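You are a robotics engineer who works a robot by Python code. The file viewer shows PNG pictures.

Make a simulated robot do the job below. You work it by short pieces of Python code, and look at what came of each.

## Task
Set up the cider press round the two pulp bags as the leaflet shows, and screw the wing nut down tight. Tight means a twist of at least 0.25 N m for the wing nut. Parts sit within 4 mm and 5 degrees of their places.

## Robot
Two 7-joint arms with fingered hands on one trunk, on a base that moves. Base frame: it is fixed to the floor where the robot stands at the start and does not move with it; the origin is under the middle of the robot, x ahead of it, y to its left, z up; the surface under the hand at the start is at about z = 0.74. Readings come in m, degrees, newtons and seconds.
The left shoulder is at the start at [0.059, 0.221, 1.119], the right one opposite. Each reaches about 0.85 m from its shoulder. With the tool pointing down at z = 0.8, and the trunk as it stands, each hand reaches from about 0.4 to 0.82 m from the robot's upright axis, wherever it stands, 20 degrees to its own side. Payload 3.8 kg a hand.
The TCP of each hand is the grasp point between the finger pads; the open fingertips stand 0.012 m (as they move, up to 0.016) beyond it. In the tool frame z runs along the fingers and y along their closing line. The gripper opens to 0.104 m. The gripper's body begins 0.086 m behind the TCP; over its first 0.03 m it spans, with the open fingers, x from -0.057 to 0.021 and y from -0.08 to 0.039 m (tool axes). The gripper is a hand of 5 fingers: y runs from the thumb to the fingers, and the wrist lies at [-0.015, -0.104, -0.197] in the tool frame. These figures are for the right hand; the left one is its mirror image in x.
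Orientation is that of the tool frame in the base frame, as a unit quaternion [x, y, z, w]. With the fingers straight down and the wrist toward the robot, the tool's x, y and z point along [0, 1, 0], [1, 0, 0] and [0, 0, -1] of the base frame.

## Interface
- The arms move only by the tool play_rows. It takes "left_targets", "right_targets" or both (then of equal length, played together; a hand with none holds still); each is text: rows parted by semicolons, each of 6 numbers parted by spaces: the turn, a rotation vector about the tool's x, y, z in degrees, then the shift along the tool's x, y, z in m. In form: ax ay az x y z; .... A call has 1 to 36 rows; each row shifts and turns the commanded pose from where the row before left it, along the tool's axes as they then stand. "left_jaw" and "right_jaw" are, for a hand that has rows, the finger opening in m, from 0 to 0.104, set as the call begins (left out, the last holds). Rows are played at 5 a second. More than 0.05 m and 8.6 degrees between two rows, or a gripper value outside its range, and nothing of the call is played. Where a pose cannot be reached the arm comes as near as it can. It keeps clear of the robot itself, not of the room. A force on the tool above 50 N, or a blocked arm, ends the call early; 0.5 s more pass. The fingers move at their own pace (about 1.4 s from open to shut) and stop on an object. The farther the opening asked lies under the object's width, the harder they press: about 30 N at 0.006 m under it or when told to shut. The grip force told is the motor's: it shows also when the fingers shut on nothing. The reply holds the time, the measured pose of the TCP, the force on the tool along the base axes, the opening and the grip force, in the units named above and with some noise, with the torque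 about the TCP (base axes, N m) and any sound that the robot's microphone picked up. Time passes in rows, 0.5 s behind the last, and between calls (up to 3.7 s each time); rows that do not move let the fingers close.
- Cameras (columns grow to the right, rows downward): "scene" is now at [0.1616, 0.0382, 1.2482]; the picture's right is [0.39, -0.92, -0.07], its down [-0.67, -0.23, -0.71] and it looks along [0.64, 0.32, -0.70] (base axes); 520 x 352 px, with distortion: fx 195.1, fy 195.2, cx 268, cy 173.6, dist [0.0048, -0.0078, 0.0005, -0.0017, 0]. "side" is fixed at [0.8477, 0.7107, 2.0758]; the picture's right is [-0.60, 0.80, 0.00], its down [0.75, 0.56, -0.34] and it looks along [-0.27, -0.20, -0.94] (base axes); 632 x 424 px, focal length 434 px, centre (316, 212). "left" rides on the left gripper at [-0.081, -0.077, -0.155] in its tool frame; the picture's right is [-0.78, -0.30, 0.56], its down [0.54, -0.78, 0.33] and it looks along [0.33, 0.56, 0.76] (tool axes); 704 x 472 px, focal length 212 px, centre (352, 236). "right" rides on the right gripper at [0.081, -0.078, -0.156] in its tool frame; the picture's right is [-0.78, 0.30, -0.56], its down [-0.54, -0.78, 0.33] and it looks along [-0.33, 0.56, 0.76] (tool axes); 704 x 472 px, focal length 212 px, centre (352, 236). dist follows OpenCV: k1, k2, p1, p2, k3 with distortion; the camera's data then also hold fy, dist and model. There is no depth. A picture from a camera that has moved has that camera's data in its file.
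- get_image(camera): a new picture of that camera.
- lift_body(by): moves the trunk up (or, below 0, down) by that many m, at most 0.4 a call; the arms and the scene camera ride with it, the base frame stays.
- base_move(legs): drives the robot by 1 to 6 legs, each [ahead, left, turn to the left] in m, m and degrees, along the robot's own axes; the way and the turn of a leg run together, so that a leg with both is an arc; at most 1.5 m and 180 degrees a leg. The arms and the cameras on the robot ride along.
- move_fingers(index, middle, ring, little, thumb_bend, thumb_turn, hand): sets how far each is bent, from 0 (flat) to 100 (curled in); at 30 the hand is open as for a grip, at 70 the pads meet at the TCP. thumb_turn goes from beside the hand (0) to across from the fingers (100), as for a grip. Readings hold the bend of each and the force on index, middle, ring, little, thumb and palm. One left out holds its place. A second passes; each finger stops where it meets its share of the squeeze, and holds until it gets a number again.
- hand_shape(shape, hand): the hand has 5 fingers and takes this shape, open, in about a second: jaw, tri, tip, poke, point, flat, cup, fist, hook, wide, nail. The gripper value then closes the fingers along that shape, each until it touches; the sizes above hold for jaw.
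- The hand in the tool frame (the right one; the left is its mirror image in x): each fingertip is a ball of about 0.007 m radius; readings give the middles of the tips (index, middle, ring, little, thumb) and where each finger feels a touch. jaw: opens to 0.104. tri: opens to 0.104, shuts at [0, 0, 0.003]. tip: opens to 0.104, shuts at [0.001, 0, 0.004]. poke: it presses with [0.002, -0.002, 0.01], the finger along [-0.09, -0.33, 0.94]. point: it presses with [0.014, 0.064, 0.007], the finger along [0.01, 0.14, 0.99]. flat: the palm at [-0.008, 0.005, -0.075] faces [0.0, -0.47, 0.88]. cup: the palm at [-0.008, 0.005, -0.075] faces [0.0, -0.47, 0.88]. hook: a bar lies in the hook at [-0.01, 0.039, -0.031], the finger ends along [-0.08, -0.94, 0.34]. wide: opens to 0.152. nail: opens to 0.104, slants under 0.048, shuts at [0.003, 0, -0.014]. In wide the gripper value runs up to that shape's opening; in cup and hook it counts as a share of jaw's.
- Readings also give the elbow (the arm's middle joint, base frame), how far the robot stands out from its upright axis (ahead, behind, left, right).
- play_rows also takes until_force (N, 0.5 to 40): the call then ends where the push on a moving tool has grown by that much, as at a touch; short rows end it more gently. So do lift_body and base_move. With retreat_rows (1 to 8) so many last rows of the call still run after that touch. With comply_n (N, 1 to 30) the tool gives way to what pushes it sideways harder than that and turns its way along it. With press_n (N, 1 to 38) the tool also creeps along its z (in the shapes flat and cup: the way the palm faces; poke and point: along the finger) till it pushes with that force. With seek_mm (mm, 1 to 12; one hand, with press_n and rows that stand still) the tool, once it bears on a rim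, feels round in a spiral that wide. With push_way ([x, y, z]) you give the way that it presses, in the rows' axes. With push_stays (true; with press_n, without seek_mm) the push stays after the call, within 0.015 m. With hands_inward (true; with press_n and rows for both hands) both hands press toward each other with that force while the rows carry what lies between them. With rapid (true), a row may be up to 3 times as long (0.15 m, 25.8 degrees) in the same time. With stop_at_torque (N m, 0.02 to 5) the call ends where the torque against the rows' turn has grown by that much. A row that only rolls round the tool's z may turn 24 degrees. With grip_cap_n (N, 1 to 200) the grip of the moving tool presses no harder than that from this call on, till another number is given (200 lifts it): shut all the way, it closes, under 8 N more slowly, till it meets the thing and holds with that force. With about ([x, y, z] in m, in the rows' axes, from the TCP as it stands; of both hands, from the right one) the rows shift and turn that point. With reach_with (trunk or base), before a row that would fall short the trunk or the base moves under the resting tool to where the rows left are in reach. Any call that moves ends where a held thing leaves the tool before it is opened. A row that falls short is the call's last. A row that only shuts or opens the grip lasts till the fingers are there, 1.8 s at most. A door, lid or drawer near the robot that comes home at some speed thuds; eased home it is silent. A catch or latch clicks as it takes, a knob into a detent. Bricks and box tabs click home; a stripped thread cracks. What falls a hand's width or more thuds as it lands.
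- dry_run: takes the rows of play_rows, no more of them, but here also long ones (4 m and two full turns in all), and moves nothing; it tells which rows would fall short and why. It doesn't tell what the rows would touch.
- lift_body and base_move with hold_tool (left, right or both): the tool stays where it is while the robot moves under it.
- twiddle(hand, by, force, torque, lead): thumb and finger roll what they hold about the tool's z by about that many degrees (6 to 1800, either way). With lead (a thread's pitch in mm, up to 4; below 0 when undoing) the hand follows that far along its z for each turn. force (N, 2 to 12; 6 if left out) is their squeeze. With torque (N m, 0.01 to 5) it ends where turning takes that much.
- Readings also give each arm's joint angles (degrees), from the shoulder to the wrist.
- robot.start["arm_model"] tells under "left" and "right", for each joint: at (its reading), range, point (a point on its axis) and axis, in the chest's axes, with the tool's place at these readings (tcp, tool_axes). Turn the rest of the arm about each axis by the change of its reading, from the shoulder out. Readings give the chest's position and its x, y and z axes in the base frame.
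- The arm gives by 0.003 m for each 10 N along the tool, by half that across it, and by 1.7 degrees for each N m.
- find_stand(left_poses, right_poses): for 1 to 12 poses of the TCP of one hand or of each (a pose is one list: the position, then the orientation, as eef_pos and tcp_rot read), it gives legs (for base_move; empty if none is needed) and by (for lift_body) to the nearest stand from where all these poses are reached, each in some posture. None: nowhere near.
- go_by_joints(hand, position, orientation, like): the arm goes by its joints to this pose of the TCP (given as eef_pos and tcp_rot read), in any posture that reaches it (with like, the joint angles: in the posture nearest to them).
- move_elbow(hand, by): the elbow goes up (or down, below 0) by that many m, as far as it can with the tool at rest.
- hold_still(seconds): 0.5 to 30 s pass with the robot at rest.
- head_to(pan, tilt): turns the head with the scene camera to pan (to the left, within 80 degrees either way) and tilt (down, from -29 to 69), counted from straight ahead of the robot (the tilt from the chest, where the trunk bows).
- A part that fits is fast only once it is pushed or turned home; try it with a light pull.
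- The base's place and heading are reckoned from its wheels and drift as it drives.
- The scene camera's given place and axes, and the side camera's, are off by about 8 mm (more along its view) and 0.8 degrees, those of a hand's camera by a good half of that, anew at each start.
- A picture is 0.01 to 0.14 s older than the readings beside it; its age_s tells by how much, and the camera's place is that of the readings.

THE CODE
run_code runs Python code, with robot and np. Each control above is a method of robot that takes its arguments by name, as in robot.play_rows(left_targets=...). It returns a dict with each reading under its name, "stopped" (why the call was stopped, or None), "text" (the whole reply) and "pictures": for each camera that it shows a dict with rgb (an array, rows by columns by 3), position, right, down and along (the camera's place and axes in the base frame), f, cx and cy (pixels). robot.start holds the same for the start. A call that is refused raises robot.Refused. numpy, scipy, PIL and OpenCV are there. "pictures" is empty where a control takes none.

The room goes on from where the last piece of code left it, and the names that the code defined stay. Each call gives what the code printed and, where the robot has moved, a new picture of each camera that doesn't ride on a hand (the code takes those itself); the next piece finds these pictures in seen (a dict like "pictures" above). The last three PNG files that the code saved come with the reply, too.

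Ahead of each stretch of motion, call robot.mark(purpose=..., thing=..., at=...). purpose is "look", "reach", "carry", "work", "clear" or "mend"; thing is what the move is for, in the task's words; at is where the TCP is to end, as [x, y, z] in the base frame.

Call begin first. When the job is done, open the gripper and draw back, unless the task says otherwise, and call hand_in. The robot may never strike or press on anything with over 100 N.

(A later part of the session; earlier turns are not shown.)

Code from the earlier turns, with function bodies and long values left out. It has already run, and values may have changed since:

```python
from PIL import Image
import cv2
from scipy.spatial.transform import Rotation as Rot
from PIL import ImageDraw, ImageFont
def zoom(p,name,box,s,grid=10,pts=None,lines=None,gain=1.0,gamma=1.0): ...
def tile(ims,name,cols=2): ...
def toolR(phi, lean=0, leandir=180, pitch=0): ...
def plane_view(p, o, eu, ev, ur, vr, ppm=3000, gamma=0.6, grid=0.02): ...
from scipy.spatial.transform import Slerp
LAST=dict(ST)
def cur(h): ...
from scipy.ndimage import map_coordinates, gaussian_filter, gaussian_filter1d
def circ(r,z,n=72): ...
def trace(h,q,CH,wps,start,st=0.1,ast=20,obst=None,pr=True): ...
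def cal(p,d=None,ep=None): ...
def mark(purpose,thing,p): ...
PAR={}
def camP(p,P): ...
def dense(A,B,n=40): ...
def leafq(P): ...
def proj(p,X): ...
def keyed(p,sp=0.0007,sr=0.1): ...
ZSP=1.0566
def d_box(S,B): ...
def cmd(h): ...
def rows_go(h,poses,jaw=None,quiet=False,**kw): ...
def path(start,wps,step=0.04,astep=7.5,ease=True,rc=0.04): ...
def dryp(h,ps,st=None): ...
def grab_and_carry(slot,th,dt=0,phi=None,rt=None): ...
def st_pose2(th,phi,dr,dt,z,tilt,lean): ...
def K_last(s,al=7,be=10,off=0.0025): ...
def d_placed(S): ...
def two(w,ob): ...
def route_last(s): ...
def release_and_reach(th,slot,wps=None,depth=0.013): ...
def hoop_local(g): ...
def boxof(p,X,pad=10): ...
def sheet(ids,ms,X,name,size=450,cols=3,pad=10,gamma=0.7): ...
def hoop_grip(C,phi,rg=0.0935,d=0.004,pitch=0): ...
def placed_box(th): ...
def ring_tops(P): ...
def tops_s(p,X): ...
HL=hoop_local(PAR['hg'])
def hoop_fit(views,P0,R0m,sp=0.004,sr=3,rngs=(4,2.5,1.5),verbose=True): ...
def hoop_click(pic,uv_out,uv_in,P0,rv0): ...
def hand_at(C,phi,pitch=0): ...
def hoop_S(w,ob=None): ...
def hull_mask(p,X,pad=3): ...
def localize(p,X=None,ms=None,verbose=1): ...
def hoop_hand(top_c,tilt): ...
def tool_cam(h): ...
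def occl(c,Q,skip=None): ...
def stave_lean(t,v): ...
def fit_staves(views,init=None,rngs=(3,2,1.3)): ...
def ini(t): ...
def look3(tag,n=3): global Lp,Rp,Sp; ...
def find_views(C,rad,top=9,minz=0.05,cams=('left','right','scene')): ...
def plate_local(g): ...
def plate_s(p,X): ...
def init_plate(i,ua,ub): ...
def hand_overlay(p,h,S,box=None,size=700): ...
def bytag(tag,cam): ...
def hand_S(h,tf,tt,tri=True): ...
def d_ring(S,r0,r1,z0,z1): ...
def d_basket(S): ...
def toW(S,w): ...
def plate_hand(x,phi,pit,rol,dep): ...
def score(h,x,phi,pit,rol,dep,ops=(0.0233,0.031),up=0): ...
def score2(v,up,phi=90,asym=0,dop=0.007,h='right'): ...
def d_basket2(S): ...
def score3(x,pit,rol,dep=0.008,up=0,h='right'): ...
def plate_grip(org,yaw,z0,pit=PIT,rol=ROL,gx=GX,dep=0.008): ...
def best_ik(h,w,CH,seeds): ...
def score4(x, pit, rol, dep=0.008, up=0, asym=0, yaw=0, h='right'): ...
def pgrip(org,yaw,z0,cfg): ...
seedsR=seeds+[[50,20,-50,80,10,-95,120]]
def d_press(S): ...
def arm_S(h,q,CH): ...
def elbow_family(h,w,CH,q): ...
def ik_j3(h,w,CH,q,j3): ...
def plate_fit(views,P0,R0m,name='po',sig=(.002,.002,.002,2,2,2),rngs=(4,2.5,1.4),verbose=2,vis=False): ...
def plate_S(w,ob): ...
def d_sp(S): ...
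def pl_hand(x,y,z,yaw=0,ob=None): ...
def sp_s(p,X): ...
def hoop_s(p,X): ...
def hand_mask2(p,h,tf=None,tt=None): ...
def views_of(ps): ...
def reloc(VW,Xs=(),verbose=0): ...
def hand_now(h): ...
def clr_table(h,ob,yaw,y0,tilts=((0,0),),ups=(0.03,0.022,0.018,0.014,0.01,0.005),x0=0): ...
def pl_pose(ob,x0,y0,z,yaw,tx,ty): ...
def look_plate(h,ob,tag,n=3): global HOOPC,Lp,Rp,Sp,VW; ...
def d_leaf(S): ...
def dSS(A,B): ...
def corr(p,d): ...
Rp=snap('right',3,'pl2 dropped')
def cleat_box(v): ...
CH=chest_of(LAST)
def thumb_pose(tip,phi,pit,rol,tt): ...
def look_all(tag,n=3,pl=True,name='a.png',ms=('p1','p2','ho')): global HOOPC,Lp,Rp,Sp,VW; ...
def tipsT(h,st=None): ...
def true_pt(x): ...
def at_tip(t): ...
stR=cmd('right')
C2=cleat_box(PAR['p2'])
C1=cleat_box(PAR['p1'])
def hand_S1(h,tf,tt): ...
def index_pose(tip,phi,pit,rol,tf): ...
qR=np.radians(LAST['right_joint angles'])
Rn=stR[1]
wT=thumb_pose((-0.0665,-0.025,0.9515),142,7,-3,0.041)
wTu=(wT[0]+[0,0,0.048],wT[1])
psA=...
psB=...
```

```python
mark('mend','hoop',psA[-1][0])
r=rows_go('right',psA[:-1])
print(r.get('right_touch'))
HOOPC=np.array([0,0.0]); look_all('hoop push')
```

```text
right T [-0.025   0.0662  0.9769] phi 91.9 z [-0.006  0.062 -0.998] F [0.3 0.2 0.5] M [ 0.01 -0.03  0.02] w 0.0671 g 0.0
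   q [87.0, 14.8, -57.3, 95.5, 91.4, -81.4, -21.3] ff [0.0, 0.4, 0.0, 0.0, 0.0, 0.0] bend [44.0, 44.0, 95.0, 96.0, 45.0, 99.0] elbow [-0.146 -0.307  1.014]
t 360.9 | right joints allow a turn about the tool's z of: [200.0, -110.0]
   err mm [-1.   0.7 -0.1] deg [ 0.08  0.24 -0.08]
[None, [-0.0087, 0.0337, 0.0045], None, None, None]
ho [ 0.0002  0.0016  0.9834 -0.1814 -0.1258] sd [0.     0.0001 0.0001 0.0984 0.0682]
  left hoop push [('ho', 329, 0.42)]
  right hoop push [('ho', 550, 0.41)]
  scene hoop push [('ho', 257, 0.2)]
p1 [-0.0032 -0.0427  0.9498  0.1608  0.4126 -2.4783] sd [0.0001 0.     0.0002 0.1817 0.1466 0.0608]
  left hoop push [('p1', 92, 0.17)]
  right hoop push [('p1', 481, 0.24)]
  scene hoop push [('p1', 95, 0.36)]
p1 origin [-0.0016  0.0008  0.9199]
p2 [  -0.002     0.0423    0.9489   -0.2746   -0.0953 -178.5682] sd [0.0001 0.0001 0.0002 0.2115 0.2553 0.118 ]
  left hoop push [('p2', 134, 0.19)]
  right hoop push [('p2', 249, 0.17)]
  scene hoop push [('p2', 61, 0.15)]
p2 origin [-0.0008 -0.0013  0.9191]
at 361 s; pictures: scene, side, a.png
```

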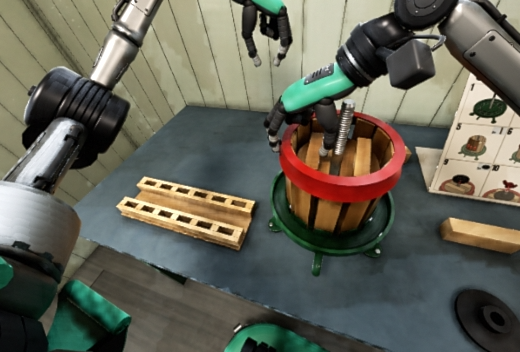

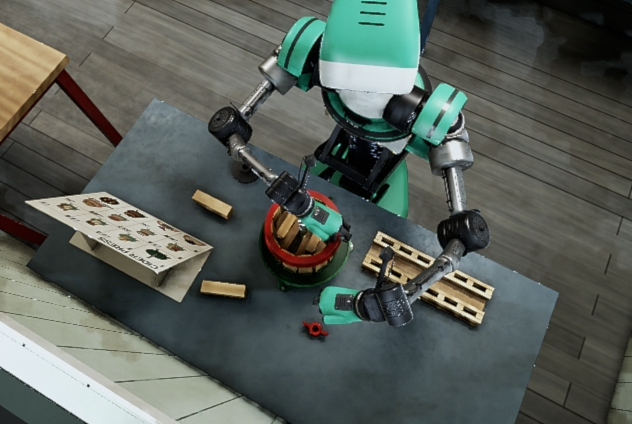

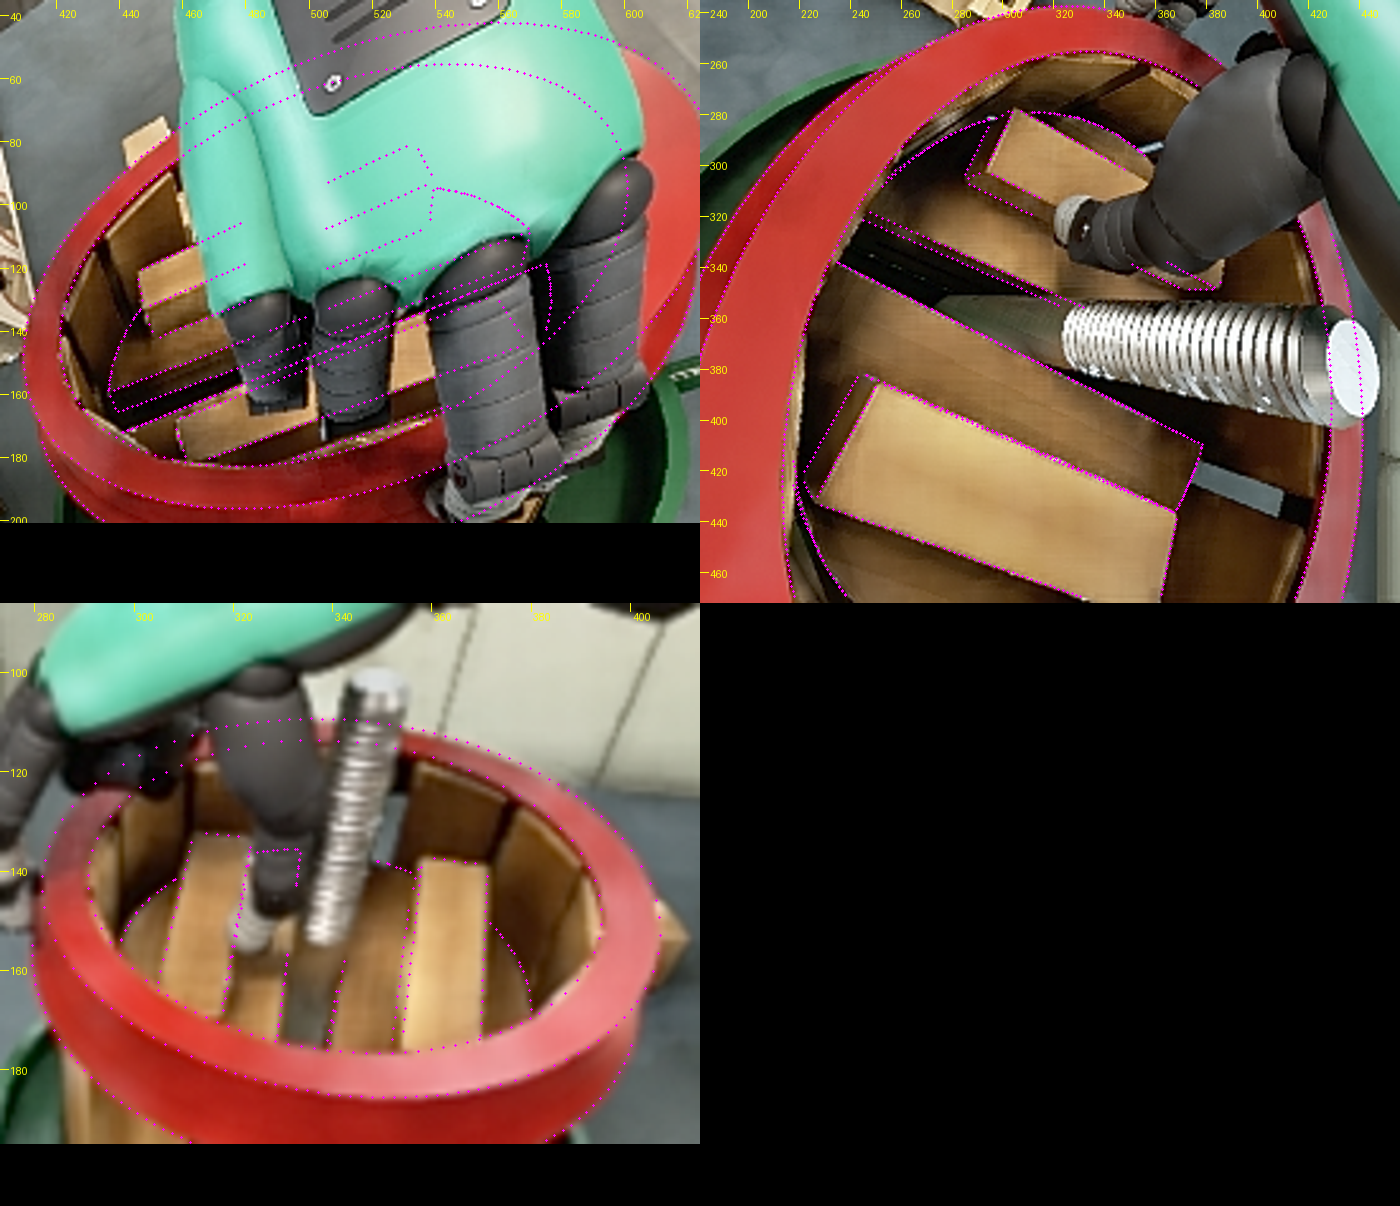

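```python
r=rows_go('right',[(np.array([-0.024,0.0632,0.977]),Rn),(np.array([-0.024,0.0628,0.977]),Rn)],quiet=True); print(r['right_finger forces'],cur('right')[0])
mark('mend','half plate',wT[0])
if not r['stopped']: r=rows_go('right',psB)
HOOPC=np.array([0,0.0005]); look_all('pl1 nudge pre')
def true_tip(h,pic,k):
    c=camP(pic,PAR); c0=cal(pic); A0=np.array([c0['right'],c0['down'],c0['along']]); A1=np.array([c['right'],c['down'],c['along']])
    x=tipsT(h,pic['state'])[k] if isinstance(k,int) else k
    return x,c['position']+A1.T@(A0@(x-c0['position']))
print(true_tip('right',Rp,4))
```

```text
[0.0, 1.0, 0.0, 0.1, 0.0, 0.1] [-0.0241  0.0635  0.9766]
right T [-0.0969  0.0008  1.0069] phi 142.3 z [-0.061  0.117 -0.991] F [-0.7  0.2 -0.6] M [0.02 0.01 0.04] w 0.0657 g 0.1
   q [86.9, 15.3, -52.1, 93.9, 118.0, -104.1, -60.8] ff [0.0, 0.1, 0.0, 0.1, 0.0, 0.0] bend [44.0, 45.0, 95.0, 96.0, 46.0, 99.0] elbow [-0.144 -0.312  1.018]
t 364.2 | right joints allow a turn about the tool's z of: [260.0, -100.0]
   err mm [ 1.6  1.3 -0.6] deg [ 0.08 -0.14 -0.09]
ho [ 0.0004  0.0007  0.9821 -0.2886  0.3379] sd [0.0001 0.     0.0001 0.0718 0.0881]
  left pl1 nudge pre [('ho', 558, 0.32)]
  right pl1 nudge pre [('ho', 465, 0.33)]
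  scene pl1 nudge pre [('ho', 202, 0.21)]
p1 [-0.0029 -0.0428  0.9488  0.1251 -0.0187 -2.5697] sd [0.0002 0.0001 0.0001 0.1573 0.1344 0.0958]
  left pl1 nudge pre [('p1', 262, 0.21)]
  right pl1 nudge pre [('p1', 297, 0.15)]
  scene pl1 nudge pre [('p1', 40, 0.45)]
p1 origin [-0.0009  0.0007  0.9189]
p2 [  -0.0019    0.0424    0.9489   -0.1377    0.1461 -178.557 ] sd [0.0002 0.0001 0.0001 0.1959 0.1397 0.1122]
  left pl1 nudge pre [('p2', 290, 0.09)]
  right pl1 nudge pre [('p2', 198, 0.21)]
  scene pl1 nudge pre [('p2', 20, 0.37)]
p2 origin [-0.0009 -0.0012  0.919 ]
(array([-0.0649, -0.0239,  0.9986]), array([-0.0646, -0.0228,  0.9989]))
at 364 s; pictures: scene, side, a.png
```

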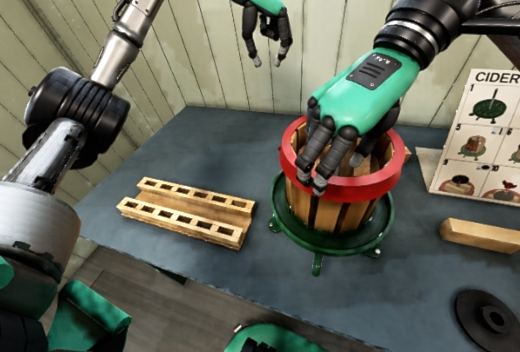

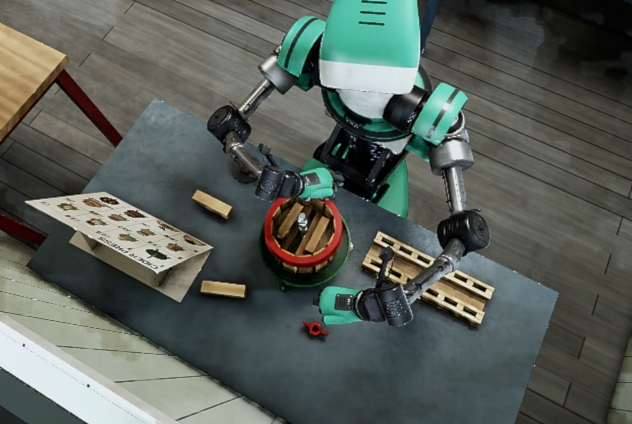

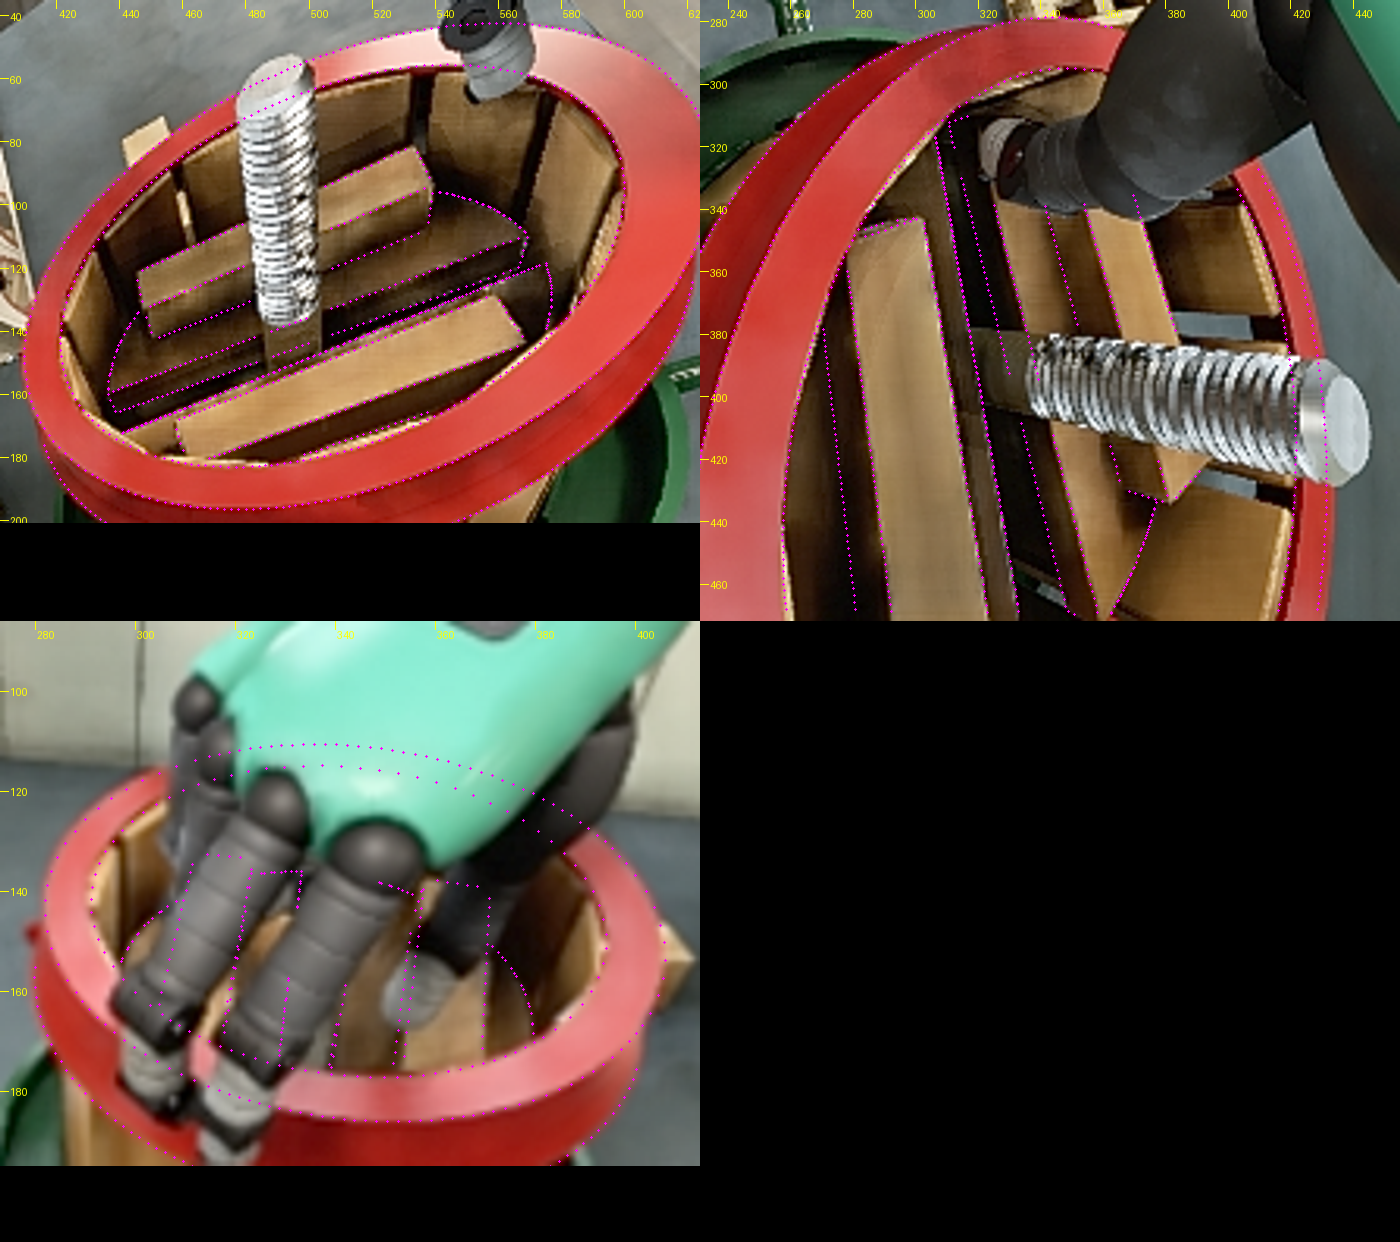

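```python
stR=cmd('right'); a_,b_=true_tip('right',Rp,4); tp=a_+(b_-a_)*0.7; e_=cur('right')[0]-stR[0]; tp=tp-e_*0.5; print(tp)
ps=path(stR,[at_tip((-0.0662,-0.0243,0.975))+(0.012,),at_tip((-0.0665,-0.0245,0.9520))+(0.008,)],0.012,5,rc=0.002,ease=False)+[at_tip((-0.0640,-0.0255,0.9517)),at_tip((-0.0620,-0.0268,0.9517)),at_tip((-0.0603,-0.0283,0.9517))]
r=rows_go('right',ps,until_force=4)
print(r.get('right_touch'))
PAR['p1'][0]=-0.0015; PAR['p1'][5]=-1.5
look_all('pl1 push'); print(true_tip('right',Rp,4))
```

```text
[-0.0655 -0.0237  0.9991]
right T [-0.0932 -0.0053  0.9595] phi 142.1 z [-0.063  0.117 -0.991] F [0.  0.2 0. ] M [-0.01  0.02 -0.05] w 0.0654 g 0.0
   q [82.2, 18.2, -54.8, 95.7, 114.7, -102.0, -65.3] ff [0.0, 0.1, 0.0, 0.1, 0.8, 0.0] bend [44.0, 45.0, 95.0, 96.0, 46.0, 99.0] elbow [-0.155 -0.325  0.995]
t 367.1 | right joints allow a turn about the tool's z of: [260.0, -110.0]
   err mm [ 0.1 -0.2 -0.6] deg [ 0.03 -0.03 -0.24]
[None, None, None, None, [-0.0038, -0.0491, -0.0043]]
ho [ 0.0004  0.0007  0.9819 -0.3041  0.4652] sd [0.0001 0.     0.0001 0.0699 0.0936]
  left pl1 push [('ho', 500, 0.31)]
  right pl1 push [('ho', 371, 0.19)]
  scene pl1 push [('ho', 184, 0.22)]
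p1 [-0.0011 -0.0433  0.9487  0.3891  0.0992 -2.3349] sd [0.0002 0.0001 0.0001 0.1432 0.1391 0.1152]
  left pl1 push [('p1', 250, 0.23)]
  right pl1 push [('p1', 272, 0.14)]
  scene pl1 push [('p1', 6, 0.29)]
p1 origin [0.0006 0.0004 0.919 ]
p2 [  -0.0016    0.0425    0.9491   -0.1297    0.3115 -178.6614] sd [0.0002 0.0001 0.0001 0.1968 0.1297 0.1154]
  left pl1 push [('p2', 291, 0.1)]
  right pl1 push [('p2', 193, 0.19)]
  scene pl1 push [('p2', 21, 0.37)]
p2 origin [-0.0008 -0.0011  0.9192]
(array([-0.0625, -0.0291,  0.9515]), array([-0.0616, -0.0289,  0.9519]))
at 367 s; pictures: scene, side, a.png
```

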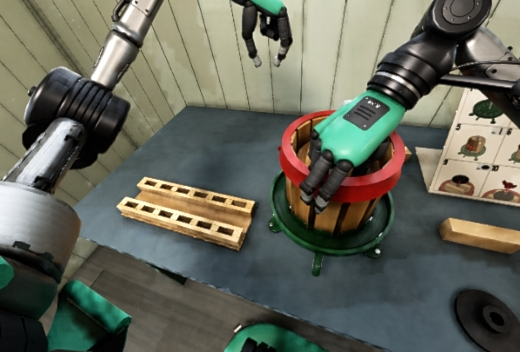

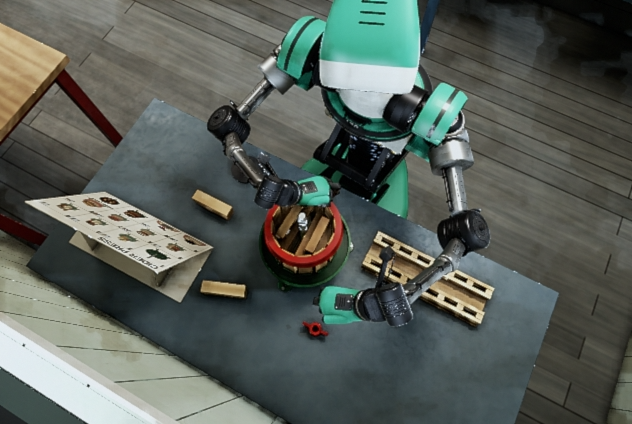

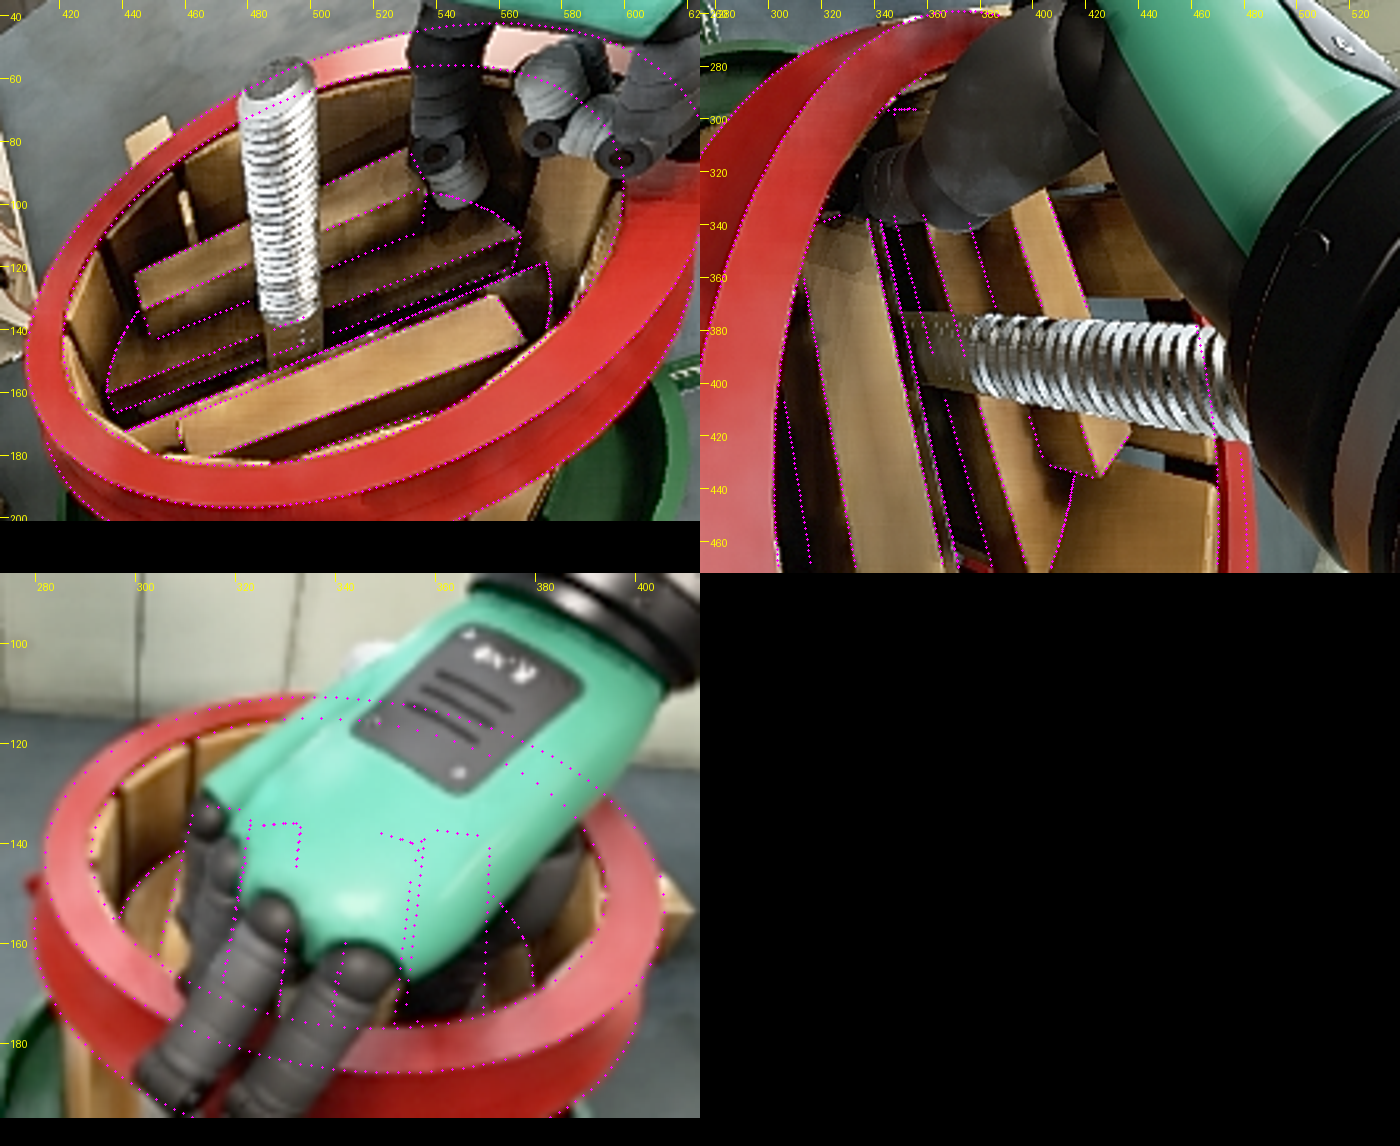

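```python
ims=[Image.fromarray(bytag(t,'right')['rgb'].astype(np.uint8)) for t in('pr pre','pr grip','pr up')]
tile(ims,'a.png',2)
```

```text
at 367 s; pictures: a.png
```

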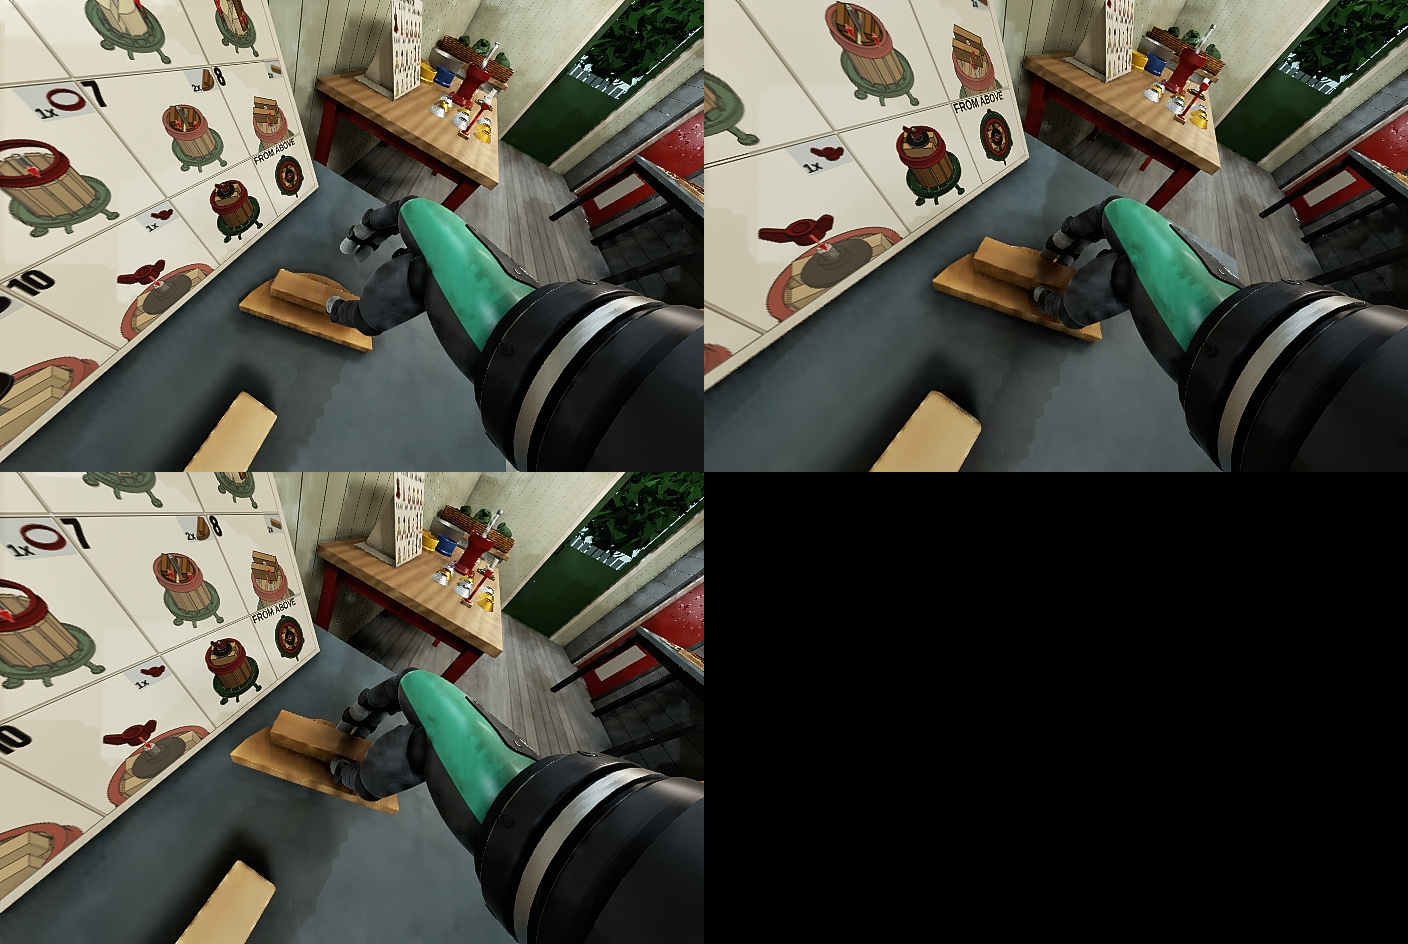

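```python
Q=leafq(PAR); o_=Q[1]; eu=(Q[2]-Q[1]); Wl=np.linalg.norm(eu); eu/=Wl; ev=Q[0]-Q[1]; Hl=np.linalg.norm(ev); ev/=Hl; print(Wl,Hl)
ims=[]
for t in('pr pre','pr grip','pr up'):
    p_=bytag(t,'right'); keyed(p_,0.001,0.15)
    ims.append(plane_view(camP(p_,PAR),o_,eu,ev,(0.0,Wl),(0.115,Hl),ppm=3300,gamma=0.75,grid=0))
ims[0].save('a.png'); ims[1].save('b.png')
```

```text
0.42113540516707093 0.30110145996822385
at 367 s; pictures: a.png, b.png
```

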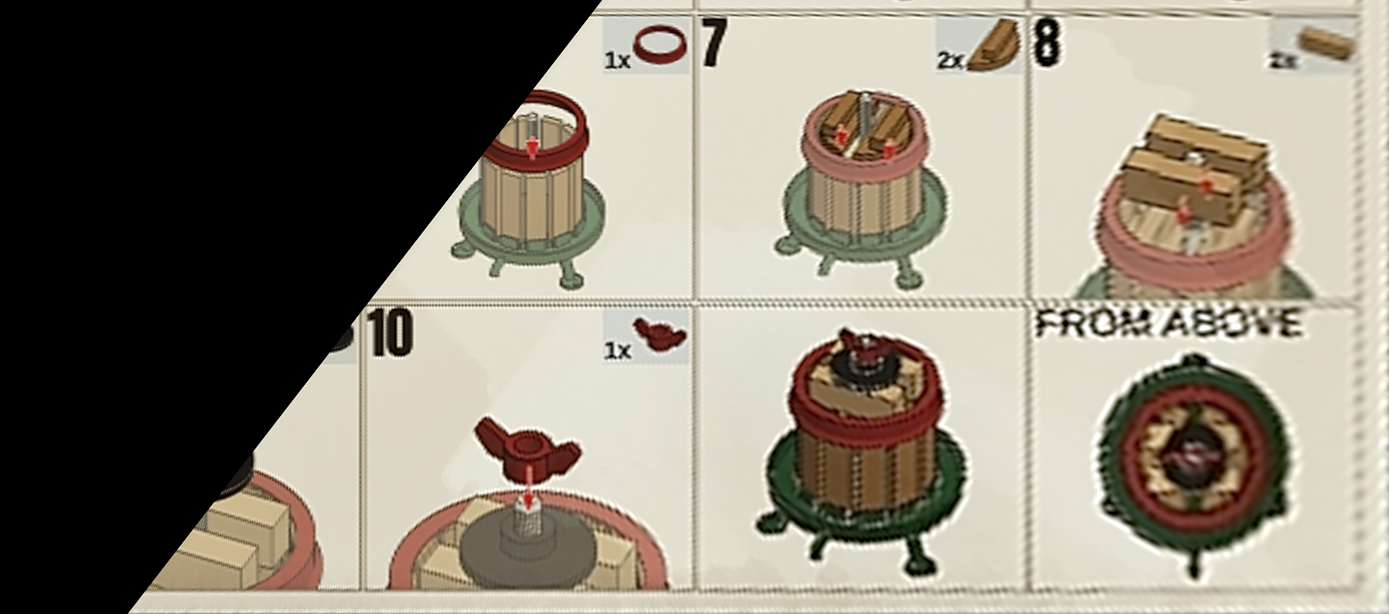

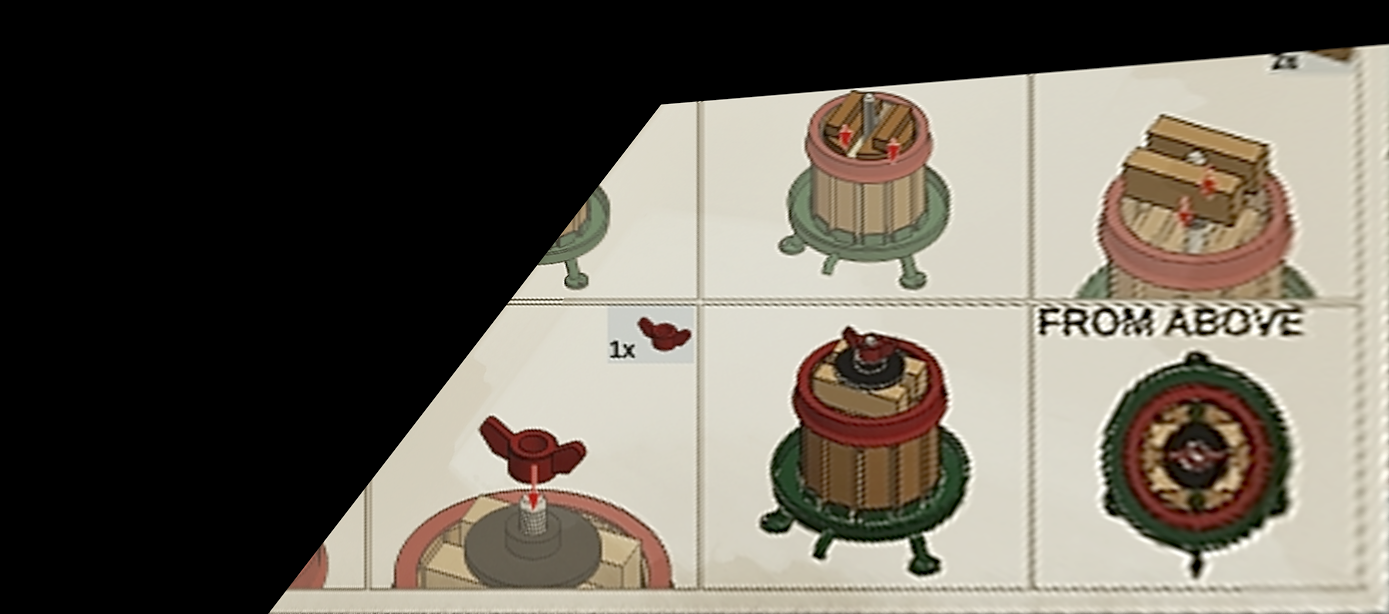

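```python
pg_=bytag('pr grip','right')
im=plane_view(camP(pg_,PAR),o_,eu,ev,(0.11,0.215),(0.235,0.298),ppm=13000,gamma=0.85,grid=0); 
d=ImageDraw.Draw(im)
for u in range(0,im.width,100): d.text((u,2),str(u),fill=(0,0,255)); d.line([(u,0),(u,8)],fill=(0,0,255))
for v in range(0,im.height,100): d.text((10,v-4),str(v),fill=(0,0,255)); d.line([(0,v),(8,v)],fill=(0,0,255))
im.save('a.png')
im=plane_view(camP(pg_,PAR),o_,eu,ev,(0.32,0.41),(0.14,0.21),ppm=12000,gamma=0.85,grid=0); im.save('b.png')
```

```text
at 367 s; pictures: a.png, b.png
```

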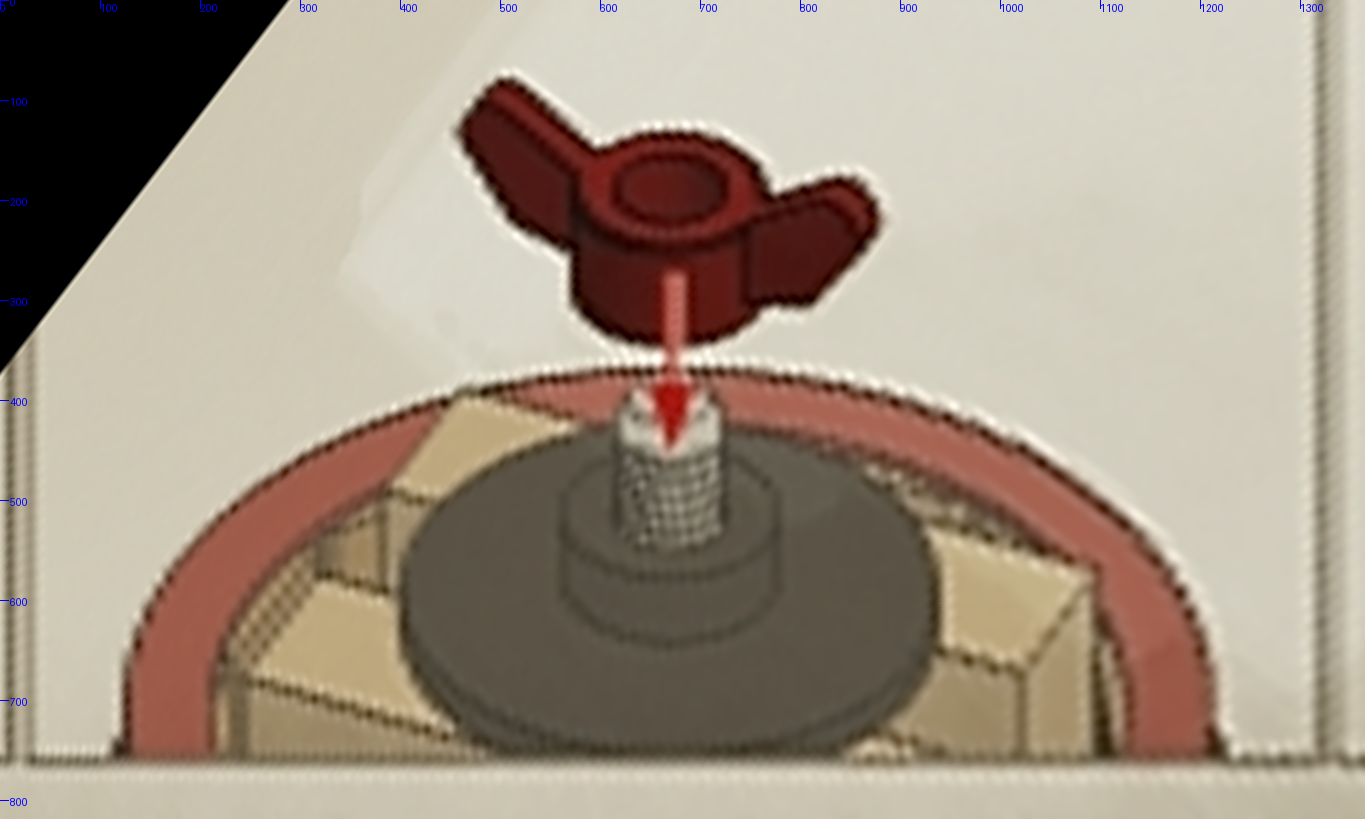

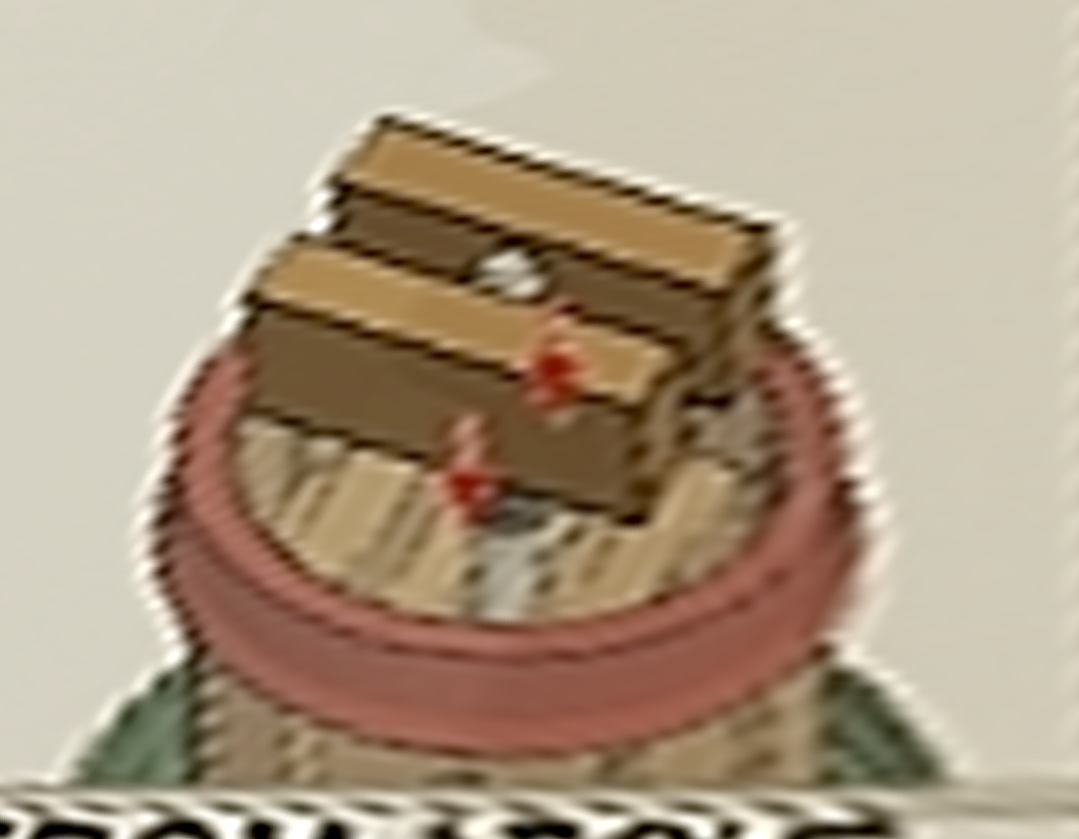

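```python
ims=[]
for t,cm in(('hoop push','right'),('pl1 nudge pre','right'),('pl2 up','right'),('pl1 rest','left')):
    p_=bytag(t,cm); c=camP(p_,PAR); d_=c['position'][:2]/np.linalg.norm(c['position'][:2]); eu_=np.array([-d_[1],d_[0],0])
    # unwrap the thread's surface facing the camera
    W_,H_=300,1100; jj,ii=np.meshgrid(np.arange(W_)+.5,np.arange(H_)+.5); a=np.arctan2(d_[1],d_[0])+(jj/W_-0.5)*np.radians(150); z=1.065-ii/10000
    X=np.stack([0.01*np.cos(a),0.01*np.sin(a),z],-1); uv=(proj(c,X)-0.5).astype(np.float32)
    im=cv2.remap(p_['rgb'].astype(np.float32),uv[...,0],uv[...,1],cv2.INTER_CUBIC).clip(0,255)
    g=im[:,110:190].mean((1,2)); zz=1.065-(np.arange(H_)+.5)/10000; k=(zz<1.045)&(zz>0.975); gg=g[k]-gaussian_filter1d(g,40)[k]
    ps_=np.arange(0.002,0.008,0.00001); amp=[abs((gg*np.exp(2j*np.pi*zz[k]/q)).sum()) for q in ps_]; print(t,'pitch',ps_[np.argmax(amp)])
    I=Image.fromarray(im.astype(np.uint8)); dr=ImageDraw.Draw(I)
    for v in range(0,H_,50): dr.text((2,v-4),'%.3f'%(1.065-v/10000),fill=(255,0,255))
    ims.append(I)
tile(ims,'a.png',4)
ims=[]
for t,cm in(('hoop push','right'),('pl1 nudge pre','right'),('pl2 hover','right'),('pl1 rest','left'),('pl1 rest','scene'),('pl2 low','right')):
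    p_=bytag(t,cm); c=camP(p_,PAR); b=boxof(p_,circ(0.012,1.05),10); ims.append(zoom(c,None,b,450/max(b[2]-b[0],b[3]-b[1]),0,pts=np.vstack([circ(0.008,ZSP,24),circ(0.01,ZSP-0.004,24)])))
tile(ims,'b.png',3)
```

```text
hoop push pitch 0.003980000000000005
pl1 nudge pre pitch 0.003980000000000005
pl2 up pitch 0.004000000000000005
pl1 rest pitch 0.003980000000000005
at 367 s; pictures: a.png, b.png
```

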